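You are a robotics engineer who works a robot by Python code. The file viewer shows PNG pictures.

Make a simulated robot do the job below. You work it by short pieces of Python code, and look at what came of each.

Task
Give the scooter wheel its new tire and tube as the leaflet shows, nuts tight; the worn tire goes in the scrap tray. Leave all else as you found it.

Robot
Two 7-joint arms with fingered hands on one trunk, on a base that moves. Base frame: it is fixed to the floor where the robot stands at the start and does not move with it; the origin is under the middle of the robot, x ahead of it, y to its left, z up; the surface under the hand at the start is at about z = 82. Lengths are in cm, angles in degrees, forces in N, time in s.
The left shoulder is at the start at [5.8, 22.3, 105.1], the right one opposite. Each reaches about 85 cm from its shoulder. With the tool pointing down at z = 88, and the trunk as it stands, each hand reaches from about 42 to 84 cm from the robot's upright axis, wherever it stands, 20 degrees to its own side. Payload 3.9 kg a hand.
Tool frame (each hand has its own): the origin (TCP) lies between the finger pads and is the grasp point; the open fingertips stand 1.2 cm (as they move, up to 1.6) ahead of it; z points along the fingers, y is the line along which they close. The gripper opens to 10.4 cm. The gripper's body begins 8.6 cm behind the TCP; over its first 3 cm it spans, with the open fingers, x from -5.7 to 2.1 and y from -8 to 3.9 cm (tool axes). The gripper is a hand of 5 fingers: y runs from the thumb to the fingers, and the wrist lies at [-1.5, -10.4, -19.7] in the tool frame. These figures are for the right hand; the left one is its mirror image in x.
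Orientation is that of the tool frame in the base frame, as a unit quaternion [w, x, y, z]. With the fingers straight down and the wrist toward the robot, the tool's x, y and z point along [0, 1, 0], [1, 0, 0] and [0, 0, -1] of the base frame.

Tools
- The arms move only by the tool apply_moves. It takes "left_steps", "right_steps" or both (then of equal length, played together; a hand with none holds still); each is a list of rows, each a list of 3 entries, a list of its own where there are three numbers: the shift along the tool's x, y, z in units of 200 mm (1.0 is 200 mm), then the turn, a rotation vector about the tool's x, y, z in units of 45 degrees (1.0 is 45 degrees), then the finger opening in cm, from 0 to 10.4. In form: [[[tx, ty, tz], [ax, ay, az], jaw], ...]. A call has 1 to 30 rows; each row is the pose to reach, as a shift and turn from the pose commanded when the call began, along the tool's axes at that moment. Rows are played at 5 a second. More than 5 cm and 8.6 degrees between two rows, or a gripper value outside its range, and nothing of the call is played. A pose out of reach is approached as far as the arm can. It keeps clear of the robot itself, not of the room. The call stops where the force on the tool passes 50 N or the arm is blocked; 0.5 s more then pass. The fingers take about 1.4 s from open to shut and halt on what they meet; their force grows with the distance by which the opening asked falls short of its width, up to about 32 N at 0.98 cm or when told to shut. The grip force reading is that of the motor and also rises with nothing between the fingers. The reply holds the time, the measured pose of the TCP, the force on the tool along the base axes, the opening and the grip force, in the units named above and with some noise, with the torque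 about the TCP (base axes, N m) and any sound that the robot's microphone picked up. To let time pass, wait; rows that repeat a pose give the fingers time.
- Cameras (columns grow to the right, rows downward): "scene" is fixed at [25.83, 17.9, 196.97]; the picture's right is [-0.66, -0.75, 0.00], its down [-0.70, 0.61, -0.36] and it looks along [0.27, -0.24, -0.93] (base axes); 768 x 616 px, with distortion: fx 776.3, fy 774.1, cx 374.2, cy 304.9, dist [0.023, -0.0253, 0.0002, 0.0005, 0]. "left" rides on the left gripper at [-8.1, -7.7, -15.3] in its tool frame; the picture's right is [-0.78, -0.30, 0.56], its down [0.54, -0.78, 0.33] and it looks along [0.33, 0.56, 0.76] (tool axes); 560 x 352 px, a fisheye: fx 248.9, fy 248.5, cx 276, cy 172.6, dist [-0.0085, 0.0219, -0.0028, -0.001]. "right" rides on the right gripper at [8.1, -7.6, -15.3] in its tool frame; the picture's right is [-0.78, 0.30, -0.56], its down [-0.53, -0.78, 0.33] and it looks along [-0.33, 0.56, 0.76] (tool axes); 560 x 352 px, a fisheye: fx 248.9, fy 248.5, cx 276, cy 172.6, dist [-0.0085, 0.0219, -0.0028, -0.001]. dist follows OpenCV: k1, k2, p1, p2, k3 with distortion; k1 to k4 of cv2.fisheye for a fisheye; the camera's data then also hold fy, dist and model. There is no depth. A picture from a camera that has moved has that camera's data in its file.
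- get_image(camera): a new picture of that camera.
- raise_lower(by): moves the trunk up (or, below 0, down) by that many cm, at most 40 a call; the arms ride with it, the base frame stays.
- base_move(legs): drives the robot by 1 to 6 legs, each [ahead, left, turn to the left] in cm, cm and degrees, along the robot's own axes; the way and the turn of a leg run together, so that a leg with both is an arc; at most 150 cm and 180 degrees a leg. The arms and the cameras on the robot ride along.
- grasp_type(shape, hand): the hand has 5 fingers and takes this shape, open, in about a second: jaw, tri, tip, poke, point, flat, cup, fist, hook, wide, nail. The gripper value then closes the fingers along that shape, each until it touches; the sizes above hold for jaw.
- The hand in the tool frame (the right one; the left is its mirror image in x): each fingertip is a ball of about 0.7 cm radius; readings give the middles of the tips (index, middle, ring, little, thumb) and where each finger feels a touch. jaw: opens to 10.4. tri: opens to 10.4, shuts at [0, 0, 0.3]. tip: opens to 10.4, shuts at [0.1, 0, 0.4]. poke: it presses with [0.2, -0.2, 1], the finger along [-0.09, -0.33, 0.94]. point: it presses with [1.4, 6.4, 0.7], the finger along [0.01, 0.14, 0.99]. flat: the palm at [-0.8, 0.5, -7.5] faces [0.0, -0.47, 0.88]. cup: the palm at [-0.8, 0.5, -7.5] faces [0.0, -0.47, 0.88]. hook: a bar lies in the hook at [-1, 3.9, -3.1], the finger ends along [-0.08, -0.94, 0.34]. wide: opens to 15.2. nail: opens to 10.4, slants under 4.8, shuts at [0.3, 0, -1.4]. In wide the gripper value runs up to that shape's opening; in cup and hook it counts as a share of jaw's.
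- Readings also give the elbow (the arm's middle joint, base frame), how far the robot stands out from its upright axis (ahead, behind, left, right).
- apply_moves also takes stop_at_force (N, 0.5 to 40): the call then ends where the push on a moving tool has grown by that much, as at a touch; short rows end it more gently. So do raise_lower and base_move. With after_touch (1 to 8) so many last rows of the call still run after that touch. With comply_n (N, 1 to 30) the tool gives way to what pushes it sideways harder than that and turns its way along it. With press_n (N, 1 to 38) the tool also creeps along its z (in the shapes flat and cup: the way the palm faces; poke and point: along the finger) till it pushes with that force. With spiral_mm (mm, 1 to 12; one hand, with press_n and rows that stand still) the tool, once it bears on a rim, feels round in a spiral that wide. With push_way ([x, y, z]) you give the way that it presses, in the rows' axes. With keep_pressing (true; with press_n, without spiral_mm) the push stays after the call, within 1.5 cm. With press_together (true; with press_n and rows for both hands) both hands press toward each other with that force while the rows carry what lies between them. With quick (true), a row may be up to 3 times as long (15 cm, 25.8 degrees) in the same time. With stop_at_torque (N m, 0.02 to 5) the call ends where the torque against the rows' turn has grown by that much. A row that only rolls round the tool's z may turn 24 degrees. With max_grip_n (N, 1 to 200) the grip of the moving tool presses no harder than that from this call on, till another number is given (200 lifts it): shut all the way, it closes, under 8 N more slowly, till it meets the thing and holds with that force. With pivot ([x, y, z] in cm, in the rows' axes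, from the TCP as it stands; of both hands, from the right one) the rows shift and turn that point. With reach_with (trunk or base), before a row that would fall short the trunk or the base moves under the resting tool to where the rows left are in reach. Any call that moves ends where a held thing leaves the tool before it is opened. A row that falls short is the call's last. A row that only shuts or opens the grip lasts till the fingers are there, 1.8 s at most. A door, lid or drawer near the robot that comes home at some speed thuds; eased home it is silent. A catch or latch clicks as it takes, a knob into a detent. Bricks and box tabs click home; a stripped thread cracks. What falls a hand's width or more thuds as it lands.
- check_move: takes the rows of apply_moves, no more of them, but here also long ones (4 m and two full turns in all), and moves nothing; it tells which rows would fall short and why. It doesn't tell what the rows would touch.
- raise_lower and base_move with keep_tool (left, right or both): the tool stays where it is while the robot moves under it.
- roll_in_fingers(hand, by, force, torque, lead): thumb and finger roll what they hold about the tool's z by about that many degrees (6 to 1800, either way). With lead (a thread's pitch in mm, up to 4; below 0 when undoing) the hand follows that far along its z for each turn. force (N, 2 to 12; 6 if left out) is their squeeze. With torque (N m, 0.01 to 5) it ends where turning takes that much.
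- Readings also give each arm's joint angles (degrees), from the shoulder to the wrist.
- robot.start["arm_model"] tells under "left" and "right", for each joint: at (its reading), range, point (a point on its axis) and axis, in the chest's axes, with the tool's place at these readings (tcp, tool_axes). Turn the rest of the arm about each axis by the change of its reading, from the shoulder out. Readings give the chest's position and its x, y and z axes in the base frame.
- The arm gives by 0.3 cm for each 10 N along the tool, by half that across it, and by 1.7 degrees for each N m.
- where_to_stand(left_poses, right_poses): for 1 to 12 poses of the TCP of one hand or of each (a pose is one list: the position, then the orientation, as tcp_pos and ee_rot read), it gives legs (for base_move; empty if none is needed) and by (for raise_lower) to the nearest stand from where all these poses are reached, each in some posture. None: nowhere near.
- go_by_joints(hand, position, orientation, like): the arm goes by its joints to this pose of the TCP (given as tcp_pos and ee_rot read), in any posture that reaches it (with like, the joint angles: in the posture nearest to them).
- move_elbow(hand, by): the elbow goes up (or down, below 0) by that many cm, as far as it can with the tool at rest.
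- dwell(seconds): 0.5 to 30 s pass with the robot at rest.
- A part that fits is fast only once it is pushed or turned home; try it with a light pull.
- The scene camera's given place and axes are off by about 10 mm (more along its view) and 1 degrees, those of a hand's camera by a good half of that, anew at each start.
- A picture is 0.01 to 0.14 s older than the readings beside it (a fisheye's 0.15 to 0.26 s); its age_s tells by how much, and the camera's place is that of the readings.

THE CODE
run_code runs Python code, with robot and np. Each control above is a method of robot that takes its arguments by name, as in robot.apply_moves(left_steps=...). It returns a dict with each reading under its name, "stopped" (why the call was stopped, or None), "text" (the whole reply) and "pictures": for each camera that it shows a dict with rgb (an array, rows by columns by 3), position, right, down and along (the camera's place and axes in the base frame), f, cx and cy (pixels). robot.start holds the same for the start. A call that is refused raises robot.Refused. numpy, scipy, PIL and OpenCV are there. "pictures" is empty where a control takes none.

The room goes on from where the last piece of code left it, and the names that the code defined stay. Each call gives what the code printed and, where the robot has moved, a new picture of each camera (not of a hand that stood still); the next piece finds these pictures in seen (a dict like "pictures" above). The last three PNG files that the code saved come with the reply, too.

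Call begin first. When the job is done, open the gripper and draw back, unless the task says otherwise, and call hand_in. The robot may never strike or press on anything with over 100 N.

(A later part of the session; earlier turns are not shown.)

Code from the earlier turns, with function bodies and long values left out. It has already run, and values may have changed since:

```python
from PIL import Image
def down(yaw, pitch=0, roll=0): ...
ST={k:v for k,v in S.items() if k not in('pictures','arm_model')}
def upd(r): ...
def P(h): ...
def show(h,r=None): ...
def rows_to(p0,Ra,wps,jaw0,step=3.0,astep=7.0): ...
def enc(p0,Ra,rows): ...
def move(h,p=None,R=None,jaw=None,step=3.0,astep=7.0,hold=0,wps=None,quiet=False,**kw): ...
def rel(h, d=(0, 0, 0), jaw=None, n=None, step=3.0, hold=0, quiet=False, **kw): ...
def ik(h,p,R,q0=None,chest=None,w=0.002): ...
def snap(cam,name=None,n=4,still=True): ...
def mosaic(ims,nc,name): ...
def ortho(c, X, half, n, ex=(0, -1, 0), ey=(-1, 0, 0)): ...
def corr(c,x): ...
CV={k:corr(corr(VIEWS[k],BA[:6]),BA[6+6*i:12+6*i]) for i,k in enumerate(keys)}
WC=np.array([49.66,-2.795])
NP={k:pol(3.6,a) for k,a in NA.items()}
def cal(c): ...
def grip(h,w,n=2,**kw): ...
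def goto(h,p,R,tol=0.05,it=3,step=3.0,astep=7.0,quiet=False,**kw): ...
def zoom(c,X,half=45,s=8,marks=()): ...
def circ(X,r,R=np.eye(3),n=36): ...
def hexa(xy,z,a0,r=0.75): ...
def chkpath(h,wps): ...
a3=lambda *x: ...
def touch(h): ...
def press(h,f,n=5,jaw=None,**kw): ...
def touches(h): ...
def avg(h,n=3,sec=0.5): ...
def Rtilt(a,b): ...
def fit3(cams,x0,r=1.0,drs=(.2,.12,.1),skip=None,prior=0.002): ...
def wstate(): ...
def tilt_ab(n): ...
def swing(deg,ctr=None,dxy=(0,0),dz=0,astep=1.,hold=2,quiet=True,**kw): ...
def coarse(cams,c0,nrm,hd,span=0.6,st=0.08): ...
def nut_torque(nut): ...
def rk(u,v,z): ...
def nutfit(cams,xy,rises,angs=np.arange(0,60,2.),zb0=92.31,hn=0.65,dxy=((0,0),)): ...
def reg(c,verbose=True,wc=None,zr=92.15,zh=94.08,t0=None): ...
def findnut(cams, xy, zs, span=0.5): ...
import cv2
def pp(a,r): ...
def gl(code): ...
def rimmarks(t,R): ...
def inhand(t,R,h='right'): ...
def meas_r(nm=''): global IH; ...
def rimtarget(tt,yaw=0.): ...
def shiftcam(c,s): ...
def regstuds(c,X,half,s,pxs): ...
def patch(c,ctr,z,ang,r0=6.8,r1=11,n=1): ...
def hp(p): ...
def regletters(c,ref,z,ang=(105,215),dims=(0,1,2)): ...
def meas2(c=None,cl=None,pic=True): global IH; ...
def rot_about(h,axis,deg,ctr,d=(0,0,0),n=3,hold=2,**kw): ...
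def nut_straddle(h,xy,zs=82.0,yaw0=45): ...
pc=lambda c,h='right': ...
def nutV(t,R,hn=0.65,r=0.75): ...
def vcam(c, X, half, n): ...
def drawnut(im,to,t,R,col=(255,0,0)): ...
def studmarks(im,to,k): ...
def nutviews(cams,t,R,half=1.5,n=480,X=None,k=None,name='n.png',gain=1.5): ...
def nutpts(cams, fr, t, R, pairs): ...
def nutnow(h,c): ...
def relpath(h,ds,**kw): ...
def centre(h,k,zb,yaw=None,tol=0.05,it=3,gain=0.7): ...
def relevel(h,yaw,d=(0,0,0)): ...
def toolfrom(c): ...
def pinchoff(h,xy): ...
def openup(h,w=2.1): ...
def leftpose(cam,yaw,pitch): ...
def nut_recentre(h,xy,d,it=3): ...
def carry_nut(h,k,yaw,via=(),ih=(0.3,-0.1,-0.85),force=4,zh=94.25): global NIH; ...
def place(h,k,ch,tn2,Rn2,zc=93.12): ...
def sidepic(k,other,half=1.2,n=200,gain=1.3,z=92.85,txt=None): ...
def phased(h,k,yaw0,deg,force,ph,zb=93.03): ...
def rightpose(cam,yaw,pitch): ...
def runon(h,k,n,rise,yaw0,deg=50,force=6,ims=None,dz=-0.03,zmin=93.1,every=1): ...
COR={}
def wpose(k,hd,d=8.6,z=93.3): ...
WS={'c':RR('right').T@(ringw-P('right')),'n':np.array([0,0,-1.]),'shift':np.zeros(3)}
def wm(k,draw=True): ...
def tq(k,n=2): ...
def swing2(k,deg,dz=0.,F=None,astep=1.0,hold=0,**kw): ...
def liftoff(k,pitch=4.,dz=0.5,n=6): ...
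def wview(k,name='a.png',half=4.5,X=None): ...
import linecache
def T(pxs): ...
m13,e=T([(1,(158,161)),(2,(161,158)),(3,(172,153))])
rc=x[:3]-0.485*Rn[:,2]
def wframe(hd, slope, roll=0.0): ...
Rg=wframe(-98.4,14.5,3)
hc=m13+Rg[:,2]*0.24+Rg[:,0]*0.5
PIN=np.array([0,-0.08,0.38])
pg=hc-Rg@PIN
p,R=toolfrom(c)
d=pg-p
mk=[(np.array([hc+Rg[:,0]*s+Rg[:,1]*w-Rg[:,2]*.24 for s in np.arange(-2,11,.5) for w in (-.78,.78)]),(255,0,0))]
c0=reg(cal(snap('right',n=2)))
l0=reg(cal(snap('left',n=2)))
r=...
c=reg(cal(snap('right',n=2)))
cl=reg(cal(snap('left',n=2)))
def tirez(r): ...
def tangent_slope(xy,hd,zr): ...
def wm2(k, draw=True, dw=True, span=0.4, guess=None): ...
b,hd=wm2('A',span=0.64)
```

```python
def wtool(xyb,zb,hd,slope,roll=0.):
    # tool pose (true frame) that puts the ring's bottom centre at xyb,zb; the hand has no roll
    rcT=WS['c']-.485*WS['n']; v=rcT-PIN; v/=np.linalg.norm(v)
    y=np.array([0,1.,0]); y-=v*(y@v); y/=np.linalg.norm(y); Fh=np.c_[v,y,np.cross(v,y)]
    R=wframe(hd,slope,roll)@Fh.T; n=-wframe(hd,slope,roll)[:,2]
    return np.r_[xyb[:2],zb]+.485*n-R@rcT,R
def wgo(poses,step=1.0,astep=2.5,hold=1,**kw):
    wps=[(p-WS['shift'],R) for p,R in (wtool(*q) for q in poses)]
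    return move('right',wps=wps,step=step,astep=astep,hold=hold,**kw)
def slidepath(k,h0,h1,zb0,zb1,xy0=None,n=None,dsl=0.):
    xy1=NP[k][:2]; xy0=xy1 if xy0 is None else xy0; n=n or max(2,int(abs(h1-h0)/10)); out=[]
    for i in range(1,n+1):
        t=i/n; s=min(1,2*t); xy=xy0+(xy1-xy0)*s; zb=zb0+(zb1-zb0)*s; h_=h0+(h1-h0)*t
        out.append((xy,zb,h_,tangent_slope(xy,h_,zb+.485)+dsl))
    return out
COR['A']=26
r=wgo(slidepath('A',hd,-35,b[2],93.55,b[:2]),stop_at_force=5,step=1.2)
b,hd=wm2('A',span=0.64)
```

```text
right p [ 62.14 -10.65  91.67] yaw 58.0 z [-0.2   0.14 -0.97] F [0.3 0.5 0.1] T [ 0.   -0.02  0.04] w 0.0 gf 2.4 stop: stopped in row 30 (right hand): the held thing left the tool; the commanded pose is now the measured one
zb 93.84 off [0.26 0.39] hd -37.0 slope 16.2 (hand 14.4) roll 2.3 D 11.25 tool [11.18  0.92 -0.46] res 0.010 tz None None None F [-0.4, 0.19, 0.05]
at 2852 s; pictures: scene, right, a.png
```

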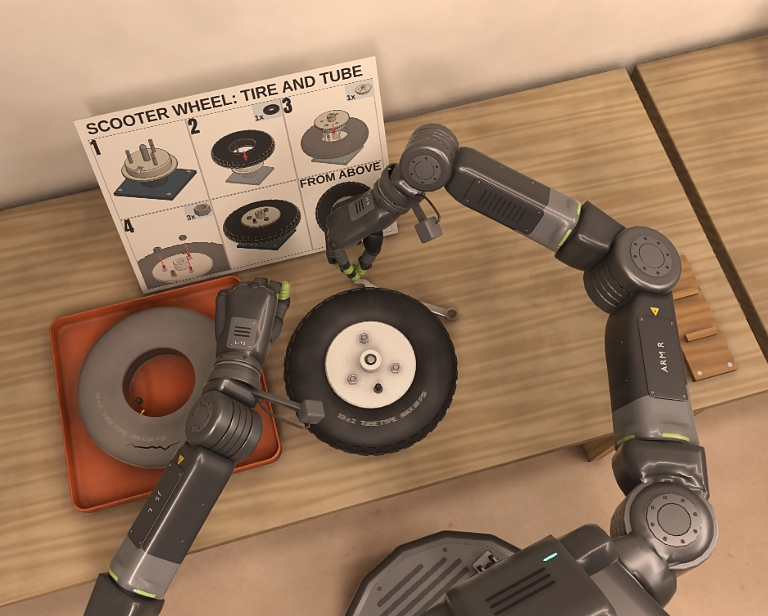

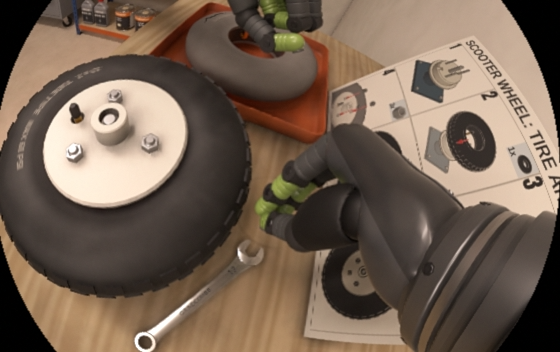

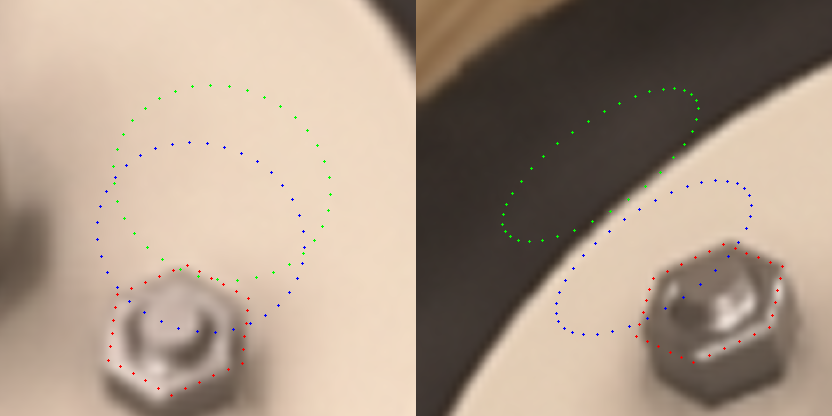

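```python
r=move('right',np.array([60,-15,98.]),down(30),step=1.5,hold=2)
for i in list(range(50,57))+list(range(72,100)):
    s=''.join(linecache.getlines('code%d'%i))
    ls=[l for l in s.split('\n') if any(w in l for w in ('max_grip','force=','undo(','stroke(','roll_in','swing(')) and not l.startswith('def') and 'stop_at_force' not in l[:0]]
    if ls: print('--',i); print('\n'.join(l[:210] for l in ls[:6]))
```

```text
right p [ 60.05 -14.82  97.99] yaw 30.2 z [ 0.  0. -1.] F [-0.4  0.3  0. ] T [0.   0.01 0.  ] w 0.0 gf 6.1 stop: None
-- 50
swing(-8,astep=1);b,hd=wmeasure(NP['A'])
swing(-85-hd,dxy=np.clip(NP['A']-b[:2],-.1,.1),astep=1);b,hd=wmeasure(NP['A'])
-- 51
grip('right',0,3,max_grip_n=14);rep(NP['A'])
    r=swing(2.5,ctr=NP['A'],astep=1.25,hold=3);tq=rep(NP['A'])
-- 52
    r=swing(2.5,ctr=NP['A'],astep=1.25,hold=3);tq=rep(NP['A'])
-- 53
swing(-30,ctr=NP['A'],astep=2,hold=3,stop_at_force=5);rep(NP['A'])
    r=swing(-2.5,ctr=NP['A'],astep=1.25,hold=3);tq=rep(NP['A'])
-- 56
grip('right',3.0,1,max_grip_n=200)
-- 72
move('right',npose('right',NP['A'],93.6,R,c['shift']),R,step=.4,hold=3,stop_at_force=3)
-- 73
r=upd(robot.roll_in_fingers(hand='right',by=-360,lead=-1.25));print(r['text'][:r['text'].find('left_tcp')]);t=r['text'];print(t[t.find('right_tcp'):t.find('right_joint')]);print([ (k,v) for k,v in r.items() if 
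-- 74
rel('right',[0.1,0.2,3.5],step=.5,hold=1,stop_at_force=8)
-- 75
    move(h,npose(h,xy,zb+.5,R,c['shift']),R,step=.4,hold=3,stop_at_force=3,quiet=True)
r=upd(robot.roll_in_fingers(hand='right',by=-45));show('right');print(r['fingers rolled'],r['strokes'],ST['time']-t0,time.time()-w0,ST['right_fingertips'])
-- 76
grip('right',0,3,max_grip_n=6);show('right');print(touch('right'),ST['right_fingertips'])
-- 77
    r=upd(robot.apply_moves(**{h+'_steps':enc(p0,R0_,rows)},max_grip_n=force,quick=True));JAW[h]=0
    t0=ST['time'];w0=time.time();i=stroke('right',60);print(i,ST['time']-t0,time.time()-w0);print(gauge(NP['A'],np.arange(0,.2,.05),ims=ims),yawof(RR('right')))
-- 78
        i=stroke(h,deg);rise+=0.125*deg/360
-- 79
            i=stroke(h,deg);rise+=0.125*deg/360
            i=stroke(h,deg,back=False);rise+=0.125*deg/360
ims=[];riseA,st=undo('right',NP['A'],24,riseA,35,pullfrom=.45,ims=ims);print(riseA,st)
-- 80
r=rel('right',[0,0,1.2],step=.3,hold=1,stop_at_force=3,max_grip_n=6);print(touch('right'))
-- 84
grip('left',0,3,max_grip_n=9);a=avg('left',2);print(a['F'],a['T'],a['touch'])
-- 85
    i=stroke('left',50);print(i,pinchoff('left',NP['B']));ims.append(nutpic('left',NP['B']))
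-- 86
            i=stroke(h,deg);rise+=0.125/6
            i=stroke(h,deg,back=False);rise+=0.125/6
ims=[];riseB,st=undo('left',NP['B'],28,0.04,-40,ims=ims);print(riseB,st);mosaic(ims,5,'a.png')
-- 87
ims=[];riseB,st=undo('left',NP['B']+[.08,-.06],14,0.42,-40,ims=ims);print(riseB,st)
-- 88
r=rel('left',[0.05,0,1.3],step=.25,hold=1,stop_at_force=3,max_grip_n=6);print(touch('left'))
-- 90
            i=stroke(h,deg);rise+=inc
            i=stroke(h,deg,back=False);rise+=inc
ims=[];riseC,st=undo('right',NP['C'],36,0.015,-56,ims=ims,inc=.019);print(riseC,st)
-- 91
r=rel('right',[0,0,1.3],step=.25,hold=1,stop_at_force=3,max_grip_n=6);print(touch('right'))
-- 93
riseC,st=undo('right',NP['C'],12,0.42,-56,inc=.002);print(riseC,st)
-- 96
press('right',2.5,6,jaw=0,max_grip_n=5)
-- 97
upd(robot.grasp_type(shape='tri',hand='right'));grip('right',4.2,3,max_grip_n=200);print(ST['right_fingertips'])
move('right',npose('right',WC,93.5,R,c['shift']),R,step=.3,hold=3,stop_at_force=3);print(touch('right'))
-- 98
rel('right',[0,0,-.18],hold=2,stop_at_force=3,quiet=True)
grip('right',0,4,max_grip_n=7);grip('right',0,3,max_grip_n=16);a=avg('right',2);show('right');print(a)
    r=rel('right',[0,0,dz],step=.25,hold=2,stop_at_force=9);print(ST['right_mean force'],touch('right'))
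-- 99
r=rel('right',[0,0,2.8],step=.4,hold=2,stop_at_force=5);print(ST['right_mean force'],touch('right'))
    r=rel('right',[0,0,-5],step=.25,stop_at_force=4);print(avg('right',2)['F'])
at 2853 s; pictures: scene, right
```

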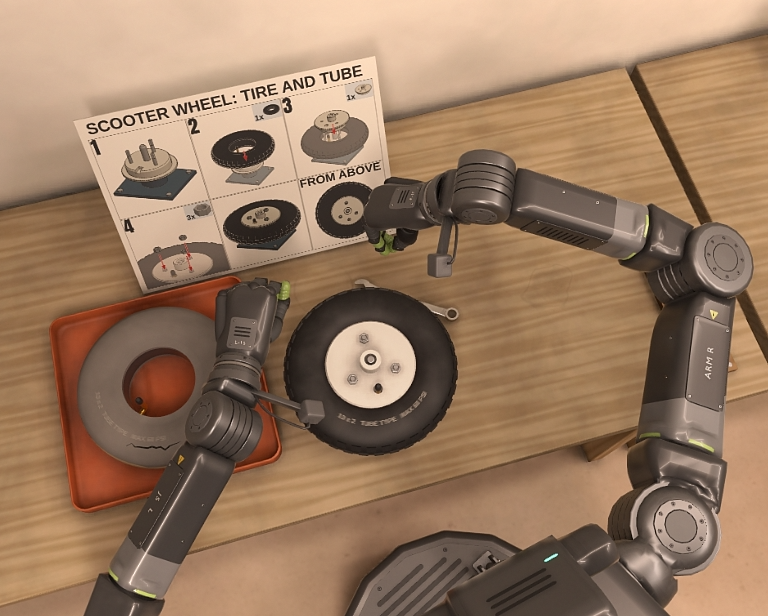

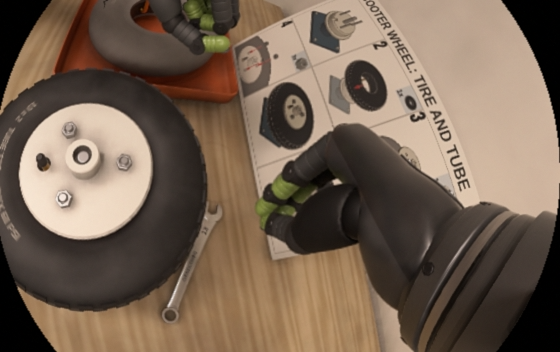

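```python
upd(robot.grasp_type(shape='tip',hand='right')); grip('right',3.4,2,max_grip_n=200)
TV=[]
for p,yaw in [((61,-26,93),0),((63,-21,96),0)]:
    r=move('right',np.array(p,float),down(yaw),step=2,hold=3,quiet=True); upd(robot.dwell(seconds=0.5)); TV.append(cal(snap('right')))
tl=[]
for c in TV:
    im=ortho(c,np.array([57,-13,82.7]),10,700).copy()
    for v in range(-10,11,2):
        cv2.line(im,(350+35*v,0),(350+35*v,8),(255,0,0),1); cv2.line(im,(0,350+35*v),(8,350+35*v),(255,0,0),1)
    tl.append(im)
mosaic(tl,2,'a.png')
```

```text
at 2861 s; pictures: scene, right, a.png
```

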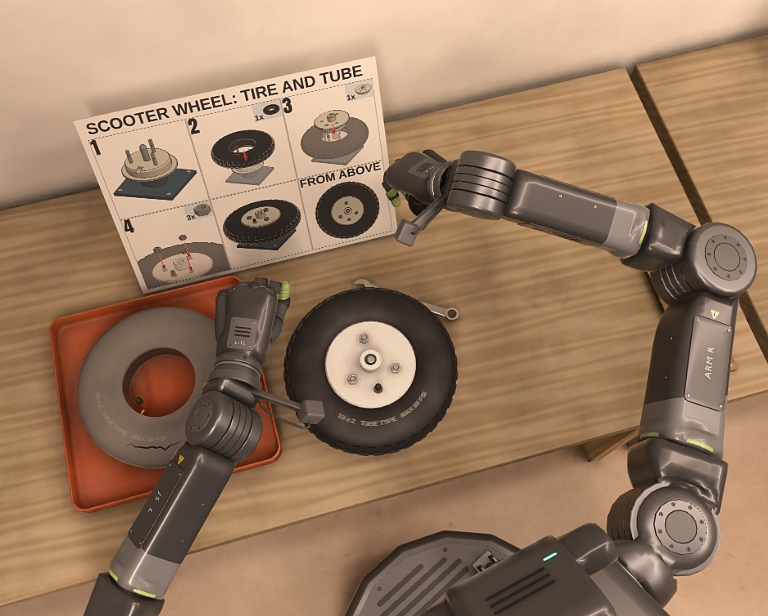

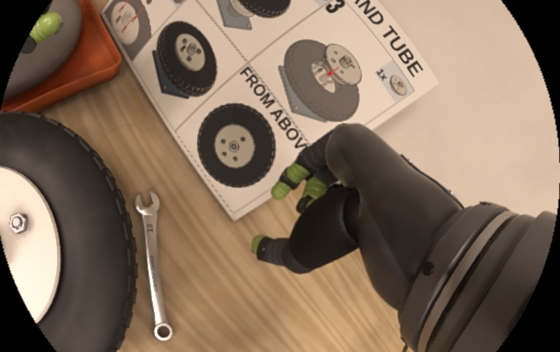

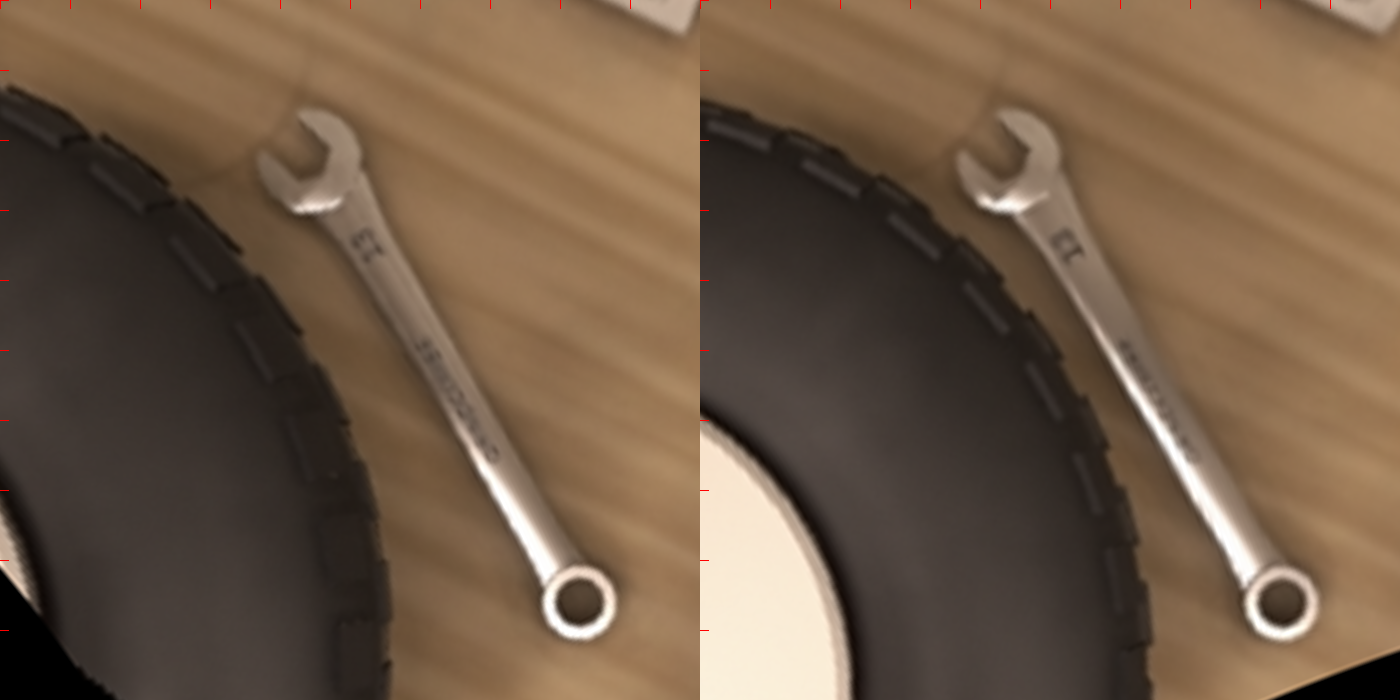

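```python
import inspect
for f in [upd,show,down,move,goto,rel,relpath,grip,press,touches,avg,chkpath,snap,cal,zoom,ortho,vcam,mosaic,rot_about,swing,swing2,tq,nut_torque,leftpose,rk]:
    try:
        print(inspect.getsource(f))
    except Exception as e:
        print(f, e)
```

```text
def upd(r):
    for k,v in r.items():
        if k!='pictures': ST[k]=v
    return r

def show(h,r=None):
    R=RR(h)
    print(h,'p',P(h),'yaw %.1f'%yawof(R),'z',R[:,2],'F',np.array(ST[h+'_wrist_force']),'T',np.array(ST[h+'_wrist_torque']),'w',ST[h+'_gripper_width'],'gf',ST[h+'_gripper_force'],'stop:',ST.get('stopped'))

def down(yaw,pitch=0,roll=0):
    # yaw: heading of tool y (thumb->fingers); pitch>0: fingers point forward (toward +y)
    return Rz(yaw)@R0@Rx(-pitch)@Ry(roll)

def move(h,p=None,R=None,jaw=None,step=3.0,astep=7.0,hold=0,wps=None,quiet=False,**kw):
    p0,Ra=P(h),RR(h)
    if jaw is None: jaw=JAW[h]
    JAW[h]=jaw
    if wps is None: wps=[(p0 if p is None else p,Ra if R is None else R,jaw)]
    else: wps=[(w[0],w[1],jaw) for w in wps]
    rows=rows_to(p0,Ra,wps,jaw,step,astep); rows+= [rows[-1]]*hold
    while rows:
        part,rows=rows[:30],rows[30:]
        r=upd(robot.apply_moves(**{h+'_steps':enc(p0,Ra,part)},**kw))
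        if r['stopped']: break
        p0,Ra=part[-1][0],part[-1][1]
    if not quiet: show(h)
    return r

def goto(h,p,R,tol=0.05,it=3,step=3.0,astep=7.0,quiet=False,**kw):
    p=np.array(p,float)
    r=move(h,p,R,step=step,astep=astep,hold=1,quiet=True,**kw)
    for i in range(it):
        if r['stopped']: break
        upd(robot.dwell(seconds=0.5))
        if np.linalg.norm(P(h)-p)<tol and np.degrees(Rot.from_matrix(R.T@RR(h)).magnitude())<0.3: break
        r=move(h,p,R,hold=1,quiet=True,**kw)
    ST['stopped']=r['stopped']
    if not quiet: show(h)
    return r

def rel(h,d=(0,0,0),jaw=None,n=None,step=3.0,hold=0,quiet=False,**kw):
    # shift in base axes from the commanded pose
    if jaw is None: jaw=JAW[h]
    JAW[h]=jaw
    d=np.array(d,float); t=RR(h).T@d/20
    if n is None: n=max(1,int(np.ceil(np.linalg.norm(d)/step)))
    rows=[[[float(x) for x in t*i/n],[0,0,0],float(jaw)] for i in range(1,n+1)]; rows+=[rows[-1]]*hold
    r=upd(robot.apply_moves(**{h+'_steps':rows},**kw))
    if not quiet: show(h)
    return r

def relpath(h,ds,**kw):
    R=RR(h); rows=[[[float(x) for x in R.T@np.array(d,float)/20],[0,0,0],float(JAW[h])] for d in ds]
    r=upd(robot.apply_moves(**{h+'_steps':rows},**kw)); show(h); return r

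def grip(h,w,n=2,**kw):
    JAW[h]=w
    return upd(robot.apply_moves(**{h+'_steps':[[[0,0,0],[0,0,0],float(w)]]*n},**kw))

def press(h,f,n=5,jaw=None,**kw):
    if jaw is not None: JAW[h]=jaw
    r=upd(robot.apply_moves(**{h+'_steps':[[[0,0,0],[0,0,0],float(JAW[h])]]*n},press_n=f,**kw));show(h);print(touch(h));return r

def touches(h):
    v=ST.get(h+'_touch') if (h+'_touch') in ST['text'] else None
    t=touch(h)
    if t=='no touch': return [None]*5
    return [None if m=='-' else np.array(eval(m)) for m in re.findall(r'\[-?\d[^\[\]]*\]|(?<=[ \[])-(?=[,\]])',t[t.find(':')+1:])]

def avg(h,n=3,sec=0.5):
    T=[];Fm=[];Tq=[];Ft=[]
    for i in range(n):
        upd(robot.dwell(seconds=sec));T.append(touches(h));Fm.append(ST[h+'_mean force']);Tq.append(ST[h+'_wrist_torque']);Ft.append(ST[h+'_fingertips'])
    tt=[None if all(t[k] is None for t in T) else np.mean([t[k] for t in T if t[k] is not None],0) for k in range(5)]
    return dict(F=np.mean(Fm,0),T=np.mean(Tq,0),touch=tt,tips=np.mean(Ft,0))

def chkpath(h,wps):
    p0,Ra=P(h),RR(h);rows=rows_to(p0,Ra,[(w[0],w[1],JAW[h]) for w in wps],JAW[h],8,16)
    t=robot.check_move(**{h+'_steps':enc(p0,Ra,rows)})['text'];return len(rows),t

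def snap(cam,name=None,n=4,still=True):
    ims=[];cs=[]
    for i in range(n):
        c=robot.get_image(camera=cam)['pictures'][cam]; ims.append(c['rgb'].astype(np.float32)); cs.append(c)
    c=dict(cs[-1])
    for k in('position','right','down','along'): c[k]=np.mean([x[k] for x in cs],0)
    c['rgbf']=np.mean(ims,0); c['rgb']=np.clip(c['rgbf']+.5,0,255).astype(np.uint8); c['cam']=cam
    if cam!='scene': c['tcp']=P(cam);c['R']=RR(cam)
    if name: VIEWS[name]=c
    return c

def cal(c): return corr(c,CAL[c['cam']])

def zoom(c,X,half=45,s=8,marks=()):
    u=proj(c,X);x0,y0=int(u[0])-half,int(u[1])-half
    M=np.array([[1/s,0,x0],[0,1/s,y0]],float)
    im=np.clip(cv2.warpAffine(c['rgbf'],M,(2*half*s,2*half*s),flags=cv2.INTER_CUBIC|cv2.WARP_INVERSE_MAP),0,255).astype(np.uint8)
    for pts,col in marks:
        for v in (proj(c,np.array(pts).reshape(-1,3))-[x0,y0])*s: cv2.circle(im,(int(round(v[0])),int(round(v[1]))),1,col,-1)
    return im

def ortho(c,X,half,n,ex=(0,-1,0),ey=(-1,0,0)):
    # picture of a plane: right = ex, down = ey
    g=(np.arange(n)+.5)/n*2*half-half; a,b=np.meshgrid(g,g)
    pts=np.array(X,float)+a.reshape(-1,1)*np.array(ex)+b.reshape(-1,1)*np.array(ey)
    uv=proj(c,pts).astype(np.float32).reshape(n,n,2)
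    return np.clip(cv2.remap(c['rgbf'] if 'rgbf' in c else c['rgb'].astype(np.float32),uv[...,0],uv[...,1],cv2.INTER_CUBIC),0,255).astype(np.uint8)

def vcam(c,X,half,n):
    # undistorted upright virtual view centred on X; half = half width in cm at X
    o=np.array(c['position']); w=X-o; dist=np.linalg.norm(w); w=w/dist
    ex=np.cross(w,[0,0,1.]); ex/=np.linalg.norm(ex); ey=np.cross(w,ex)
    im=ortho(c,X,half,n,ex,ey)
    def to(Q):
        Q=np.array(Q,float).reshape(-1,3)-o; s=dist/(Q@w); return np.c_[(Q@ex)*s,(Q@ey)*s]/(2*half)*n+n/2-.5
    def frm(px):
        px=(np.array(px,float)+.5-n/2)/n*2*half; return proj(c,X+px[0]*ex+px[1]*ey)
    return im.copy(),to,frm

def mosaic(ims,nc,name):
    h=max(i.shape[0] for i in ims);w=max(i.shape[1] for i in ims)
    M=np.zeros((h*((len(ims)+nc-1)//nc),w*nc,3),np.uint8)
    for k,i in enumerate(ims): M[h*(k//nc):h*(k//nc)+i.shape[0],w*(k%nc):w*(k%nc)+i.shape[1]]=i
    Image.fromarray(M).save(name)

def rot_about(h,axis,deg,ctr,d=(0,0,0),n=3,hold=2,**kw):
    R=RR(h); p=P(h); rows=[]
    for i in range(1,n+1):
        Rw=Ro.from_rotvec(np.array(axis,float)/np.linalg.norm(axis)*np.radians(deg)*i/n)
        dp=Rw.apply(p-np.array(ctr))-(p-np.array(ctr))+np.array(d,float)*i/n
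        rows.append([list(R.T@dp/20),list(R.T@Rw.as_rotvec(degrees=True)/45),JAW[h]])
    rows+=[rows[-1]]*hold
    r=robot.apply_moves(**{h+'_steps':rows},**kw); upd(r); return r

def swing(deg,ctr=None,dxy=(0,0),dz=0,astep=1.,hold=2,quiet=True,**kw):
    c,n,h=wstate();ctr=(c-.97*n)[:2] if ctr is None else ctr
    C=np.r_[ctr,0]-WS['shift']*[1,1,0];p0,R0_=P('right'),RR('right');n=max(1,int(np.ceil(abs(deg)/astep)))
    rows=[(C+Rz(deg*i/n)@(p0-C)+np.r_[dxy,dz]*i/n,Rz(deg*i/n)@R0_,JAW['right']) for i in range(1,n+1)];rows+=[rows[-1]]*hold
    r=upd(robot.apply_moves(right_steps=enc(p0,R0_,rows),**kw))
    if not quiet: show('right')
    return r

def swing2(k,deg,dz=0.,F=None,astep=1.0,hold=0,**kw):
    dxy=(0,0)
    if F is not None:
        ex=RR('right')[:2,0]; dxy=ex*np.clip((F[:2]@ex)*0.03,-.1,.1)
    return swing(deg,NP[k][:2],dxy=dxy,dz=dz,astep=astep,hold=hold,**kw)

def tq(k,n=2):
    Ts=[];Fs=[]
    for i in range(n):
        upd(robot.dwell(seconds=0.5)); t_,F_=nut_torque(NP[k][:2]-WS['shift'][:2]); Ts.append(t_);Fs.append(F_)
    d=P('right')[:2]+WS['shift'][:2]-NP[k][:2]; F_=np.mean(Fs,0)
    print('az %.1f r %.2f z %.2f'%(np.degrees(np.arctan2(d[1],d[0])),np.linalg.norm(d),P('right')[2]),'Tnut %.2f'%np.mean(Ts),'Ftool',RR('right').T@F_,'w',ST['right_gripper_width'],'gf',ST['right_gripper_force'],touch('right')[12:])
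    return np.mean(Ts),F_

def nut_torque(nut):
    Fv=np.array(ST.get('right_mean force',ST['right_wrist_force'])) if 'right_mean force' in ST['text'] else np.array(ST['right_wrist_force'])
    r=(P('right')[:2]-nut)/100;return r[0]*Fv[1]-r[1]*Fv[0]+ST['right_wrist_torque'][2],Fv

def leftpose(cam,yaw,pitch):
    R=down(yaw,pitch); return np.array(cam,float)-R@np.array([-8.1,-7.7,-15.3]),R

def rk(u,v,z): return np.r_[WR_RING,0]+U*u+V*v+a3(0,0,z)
at 2861 s; pictures: none, as the robot has not moved
```

```python
upd(robot.dwell(seconds=0.5)); show('right'); show('left'); print(ST['text'])
cs=snap('scene'); cr=snap('right'); cl=snap('left')
Image.fromarray(cs['rgb']).resize((1536,1232),Image.BICUBIC).save('s.png')
mosaic([cr['rgb'],cl['rgb']],2,'h.png')
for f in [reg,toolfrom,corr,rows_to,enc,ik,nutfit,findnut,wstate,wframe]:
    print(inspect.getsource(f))
```

```text
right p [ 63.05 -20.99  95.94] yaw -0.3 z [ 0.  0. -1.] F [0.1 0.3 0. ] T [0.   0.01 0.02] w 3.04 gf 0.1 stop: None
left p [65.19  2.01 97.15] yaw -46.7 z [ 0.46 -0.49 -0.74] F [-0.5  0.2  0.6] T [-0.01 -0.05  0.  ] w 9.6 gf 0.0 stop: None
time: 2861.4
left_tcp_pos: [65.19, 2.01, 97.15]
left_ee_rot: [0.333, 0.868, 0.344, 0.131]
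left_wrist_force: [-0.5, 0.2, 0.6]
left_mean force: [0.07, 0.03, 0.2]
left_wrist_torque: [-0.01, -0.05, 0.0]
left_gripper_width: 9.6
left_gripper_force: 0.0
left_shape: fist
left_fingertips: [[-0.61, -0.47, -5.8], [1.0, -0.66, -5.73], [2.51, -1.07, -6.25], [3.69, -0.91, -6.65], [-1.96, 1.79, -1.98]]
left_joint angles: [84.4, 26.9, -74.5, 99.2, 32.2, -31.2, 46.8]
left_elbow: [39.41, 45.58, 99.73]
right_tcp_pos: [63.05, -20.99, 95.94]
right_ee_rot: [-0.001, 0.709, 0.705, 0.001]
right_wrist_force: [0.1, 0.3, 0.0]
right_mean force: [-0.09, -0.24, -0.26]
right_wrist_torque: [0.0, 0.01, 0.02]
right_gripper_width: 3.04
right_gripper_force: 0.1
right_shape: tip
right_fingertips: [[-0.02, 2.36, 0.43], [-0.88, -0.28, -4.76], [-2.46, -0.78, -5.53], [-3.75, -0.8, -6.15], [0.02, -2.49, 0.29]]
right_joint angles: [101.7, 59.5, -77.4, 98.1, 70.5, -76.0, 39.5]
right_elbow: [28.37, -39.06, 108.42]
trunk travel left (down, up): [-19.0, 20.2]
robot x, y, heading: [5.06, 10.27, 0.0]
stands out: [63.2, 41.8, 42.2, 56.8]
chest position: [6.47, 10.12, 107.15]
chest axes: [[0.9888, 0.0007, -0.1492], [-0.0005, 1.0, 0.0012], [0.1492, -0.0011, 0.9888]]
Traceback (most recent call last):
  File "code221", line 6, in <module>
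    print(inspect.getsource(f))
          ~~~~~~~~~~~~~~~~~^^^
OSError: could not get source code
at 2861 s; pictures: scene, s.png, h.png
```

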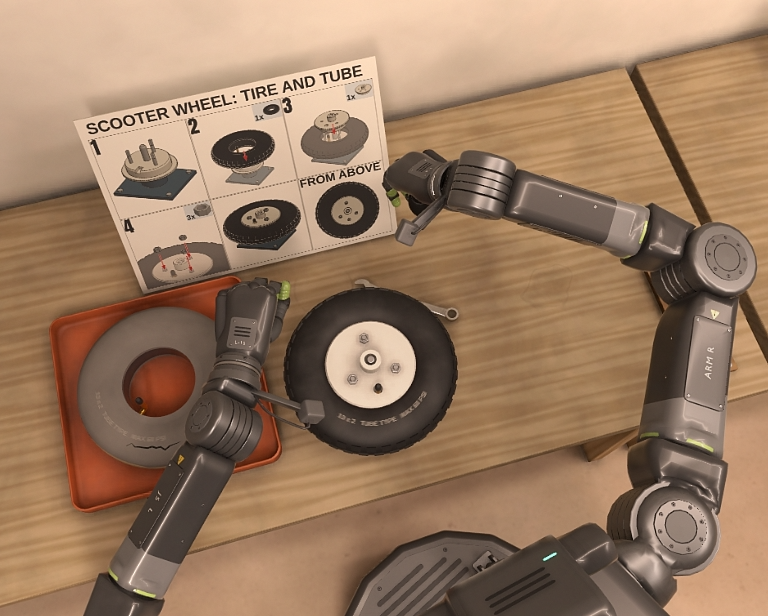

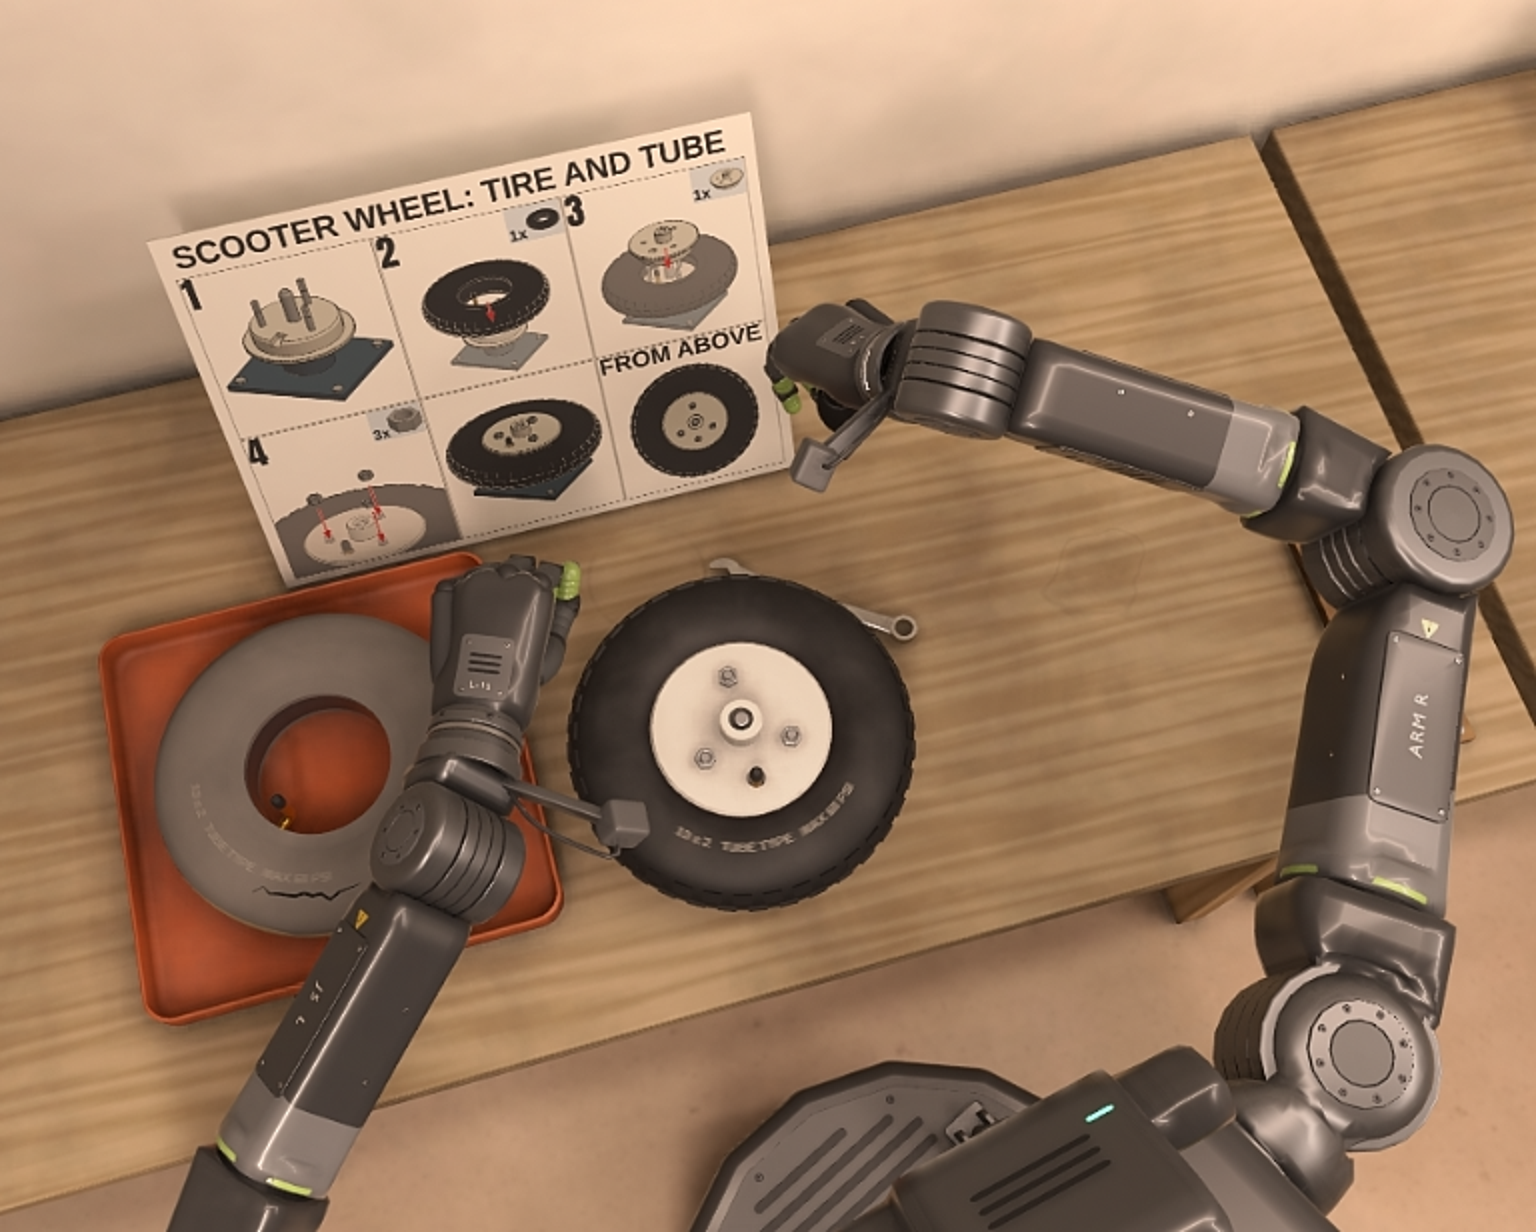

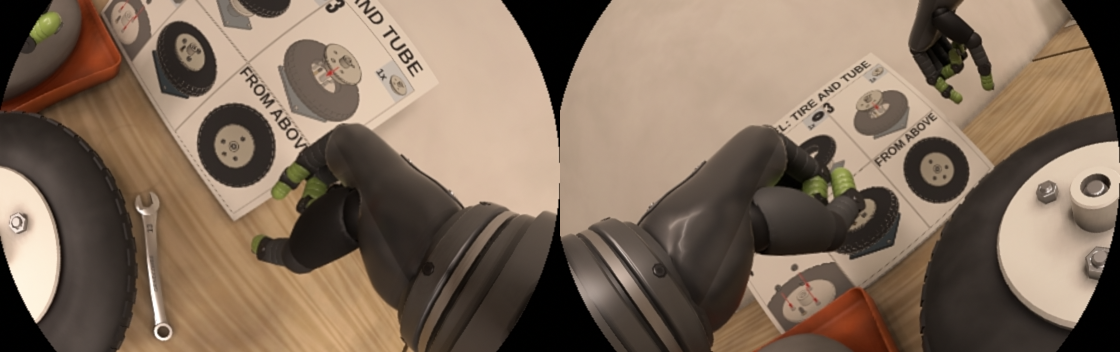

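```python
RG=a3(49.8,-19.6,82.5)
print(chkpath('right',[(RG+[0,0,13],down(-18)),(RG+[0,0,.3],down(-18))]))
r=move('right',RG+[0,-0.3,13],down(-18),jaw=3.6,stop_at_force=8)
r=goto('right',RG+[0,0,4],down(-18),stop_at_force=5)
c1=cal(snap('right'))
Image.fromarray(np.hstack([zoom(c1,RG,60,6,marks=[([RG+[0,0,.47]],(255,0,0))]),ortho(c1,RG+[0,0,.47],4,720)])).save('a.png')
```

```text
(4, 'every row is in reach\nright fingertips at the last pose, as now bent (base frame): [[52.0, -20.6, 82.5], [49.2, -20.6, 87.6], [48.3, -22.0, 88.5], [47.8, -23.1, 89.2], [47.4, -19.0, 82.6]]')
right p [ 49.8  -20.    95.74] yaw -17.8 z [ 0. -0. -1.] F [ 0.5  0.4 -0.4] T [0.02 0.03 0.02] w 3.26 gf 0.1 stop: None
right p [ 49.96 -19.69  86.4 ] yaw -18.0 z [-0.  0. -1.] F [ 0.1 -0.1  0.7] T [ 0.01 -0.04  0.01] w 3.26 gf 0.1 stop: None
at 2875 s; pictures: scene, right, a.png
```

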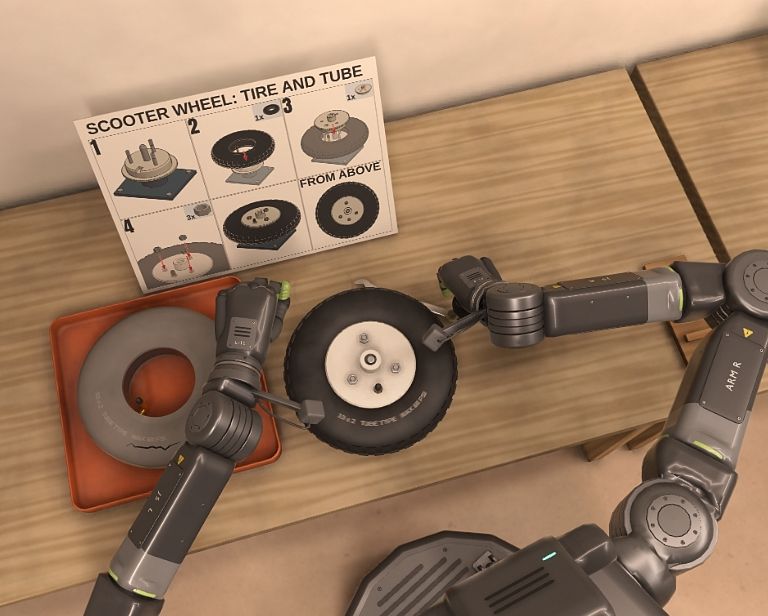

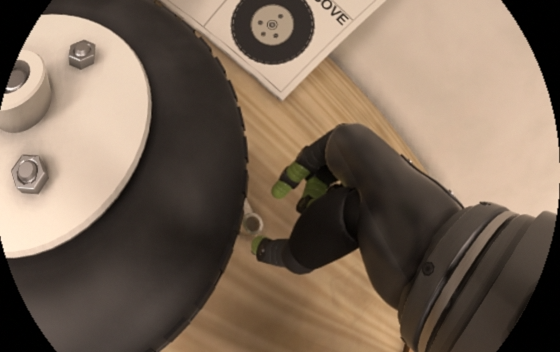

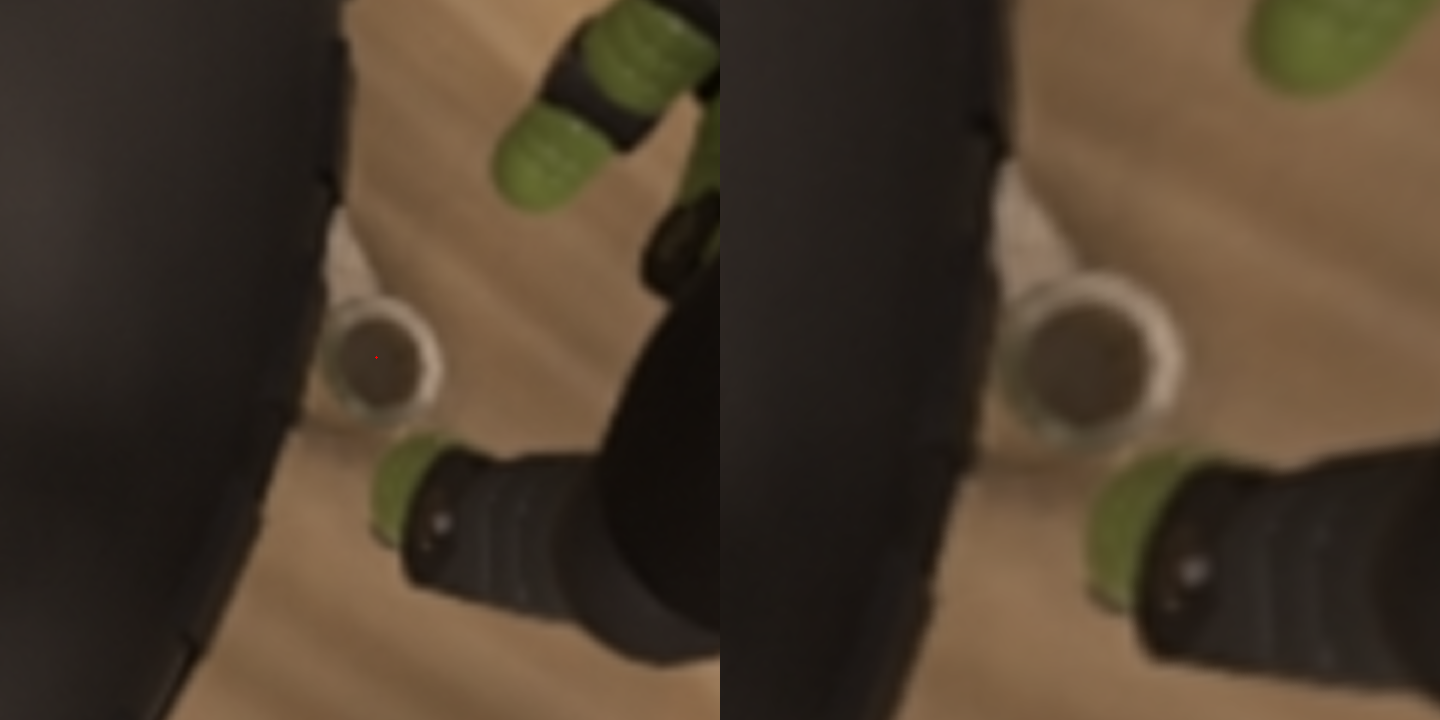

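```python
tp,tR=toolfrom(c1); print(tp,P('right'))
d=a3(49.82,-19.71,0)-tp; d[2]=0; print(d)
r=rel('right',d+[0,0,-2.6],n=6,stop_at_force=3.5)
if not r['stopped']:
    r=rel('right',(0,0,-0.9),n=9,stop_at_force=3)
print(touch('right'))
a=avg('right',2);print(a['F'],P('right'))
```

```text
[ 49.87 -19.71  86.48] [ 49.96 -19.69  86.4 ]
[-0.05  0.    0.  ]
right p [ 50.02 -19.56  83.82] yaw -18.0 z [ 0.    0.01 -1.  ] F [0.2 0.6 0.3] T [ 0.02 -0.02  0.03] w 3.26 gf 0.0 stop: None
right p [ 49.95 -19.61  83.25] yaw -18.0 z [ 0.    0.01 -1.  ] F [-0.5  0.6  0.1] T [ 0.04 -0.01  0.01] w 3.94 gf 0.1 stop: stopped in row 9 (right hand): the force on the tool changed by as much as was asked; the commanded pose now lies on the row's line, as far along as the tool got
no touch
[-0.1  -0.17  0.7 ] [ 49.99 -19.63  83.19]
at 2880 s; pictures: scene, right
```

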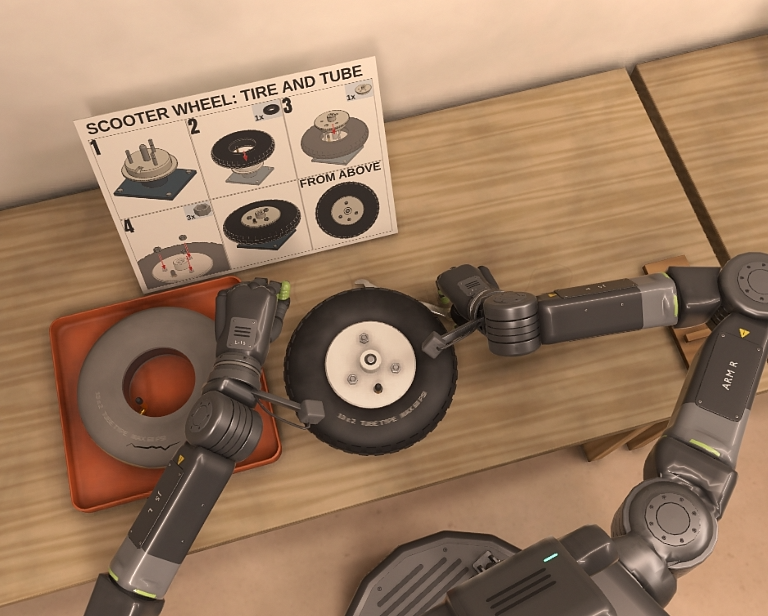

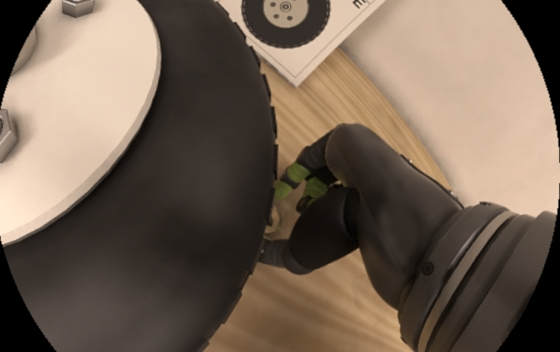

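```python
r=grip('right',0,3,max_grip_n=8); show('right'); print(touch('right'),ST['right_fingertips'])
a=avg('right',2);print(a)
```

```text
right p [ 50.04 -19.66  83.18] yaw -18.0 z [ 0.    0.01 -1.  ] F [0.1 0.3 0.9] T [-0.01 -0.01  0.02] w 1.72 gf 4.0 stop: None
right_touch: [[0.13, 1.06, 0.61], -, -, -, [0.25, -1.18, 0.39]] [[-0.09, 1.57, 0.41], [-0.87, -0.33, -5.39], [-2.37, -0.63, -6.07], [-3.58, -0.67, -6.68], [0.03, -1.6, 0.33]]
{'F': array([-0.41,  0.35,  0.83]), 'T': array([-0.01, -0.03,  0.02]), 'touch': [array([0.15, 1.08, 0.66]), None, None, None, array([ 0.21, -1.08,  0.35])], 'tips': array([[-0.09,  1.57,  0.41],
       [-0.87, -0.33, -5.39],
       [-2.37, -0.63, -6.07],
       [-3.58, -0.67, -6.68],
       [ 0.03, -1.6 ,  0.33]])}
at 2883 s; pictures: scene, right
```

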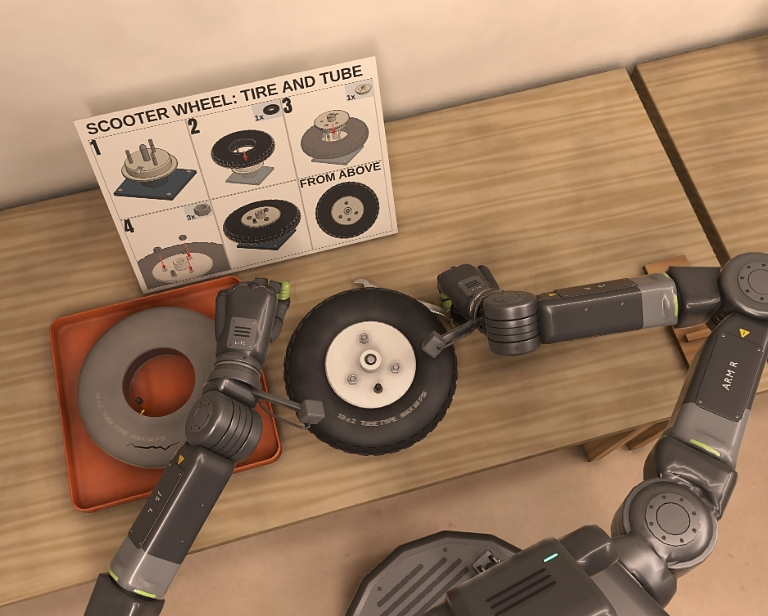

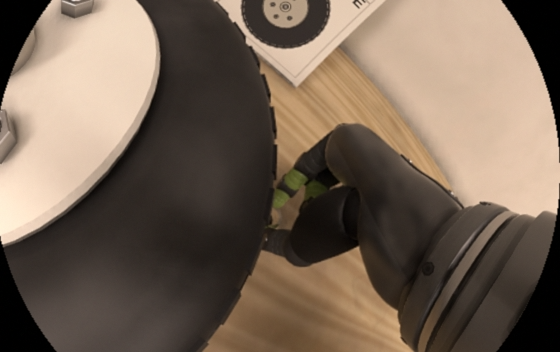

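```python
z=P('right')[2]+0.08
wps=[(a3(49.8,-24,z),down(-12)),(a3(49.5,-30,z),down(10)),(a3(49.5,-35,z),down(36))]
print(chkpath('right',wps))
r=move('right',wps=wps,step=0.6,astep=2,stop_at_force=6); print(touch('right'))
upd(robot.dwell(seconds=0.5)); c1=cal(snap('right'))
Image.fromarray(ortho(c1,a3(50,-28,82.7),12,900)).save('a.png')
```

```text
(5, 'every row is in reach\nright fingertips at the last pose, as now bent (base frame): [[50.7, -34.1, 82.9], [49.6, -35.9, 88.7], [50.3, -37.3, 89.4], [50.9, -38.3, 90.0], [48.1, -36.0, 83.0]]')
right p [ 49.42 -35.02  83.19] yaw 36.1 z [ 0.   -0.01 -1.  ] F [-0.3  0.3 -0.4] T [ 0.04 -0.05  0.02] w 1.83 gf 7.9 stop: None
right_touch: [[0.13, 1.1, 0.45], -, -, -, [0.19, -0.89, 0.28]]
at 2891 s; pictures: scene, right, a.png
```

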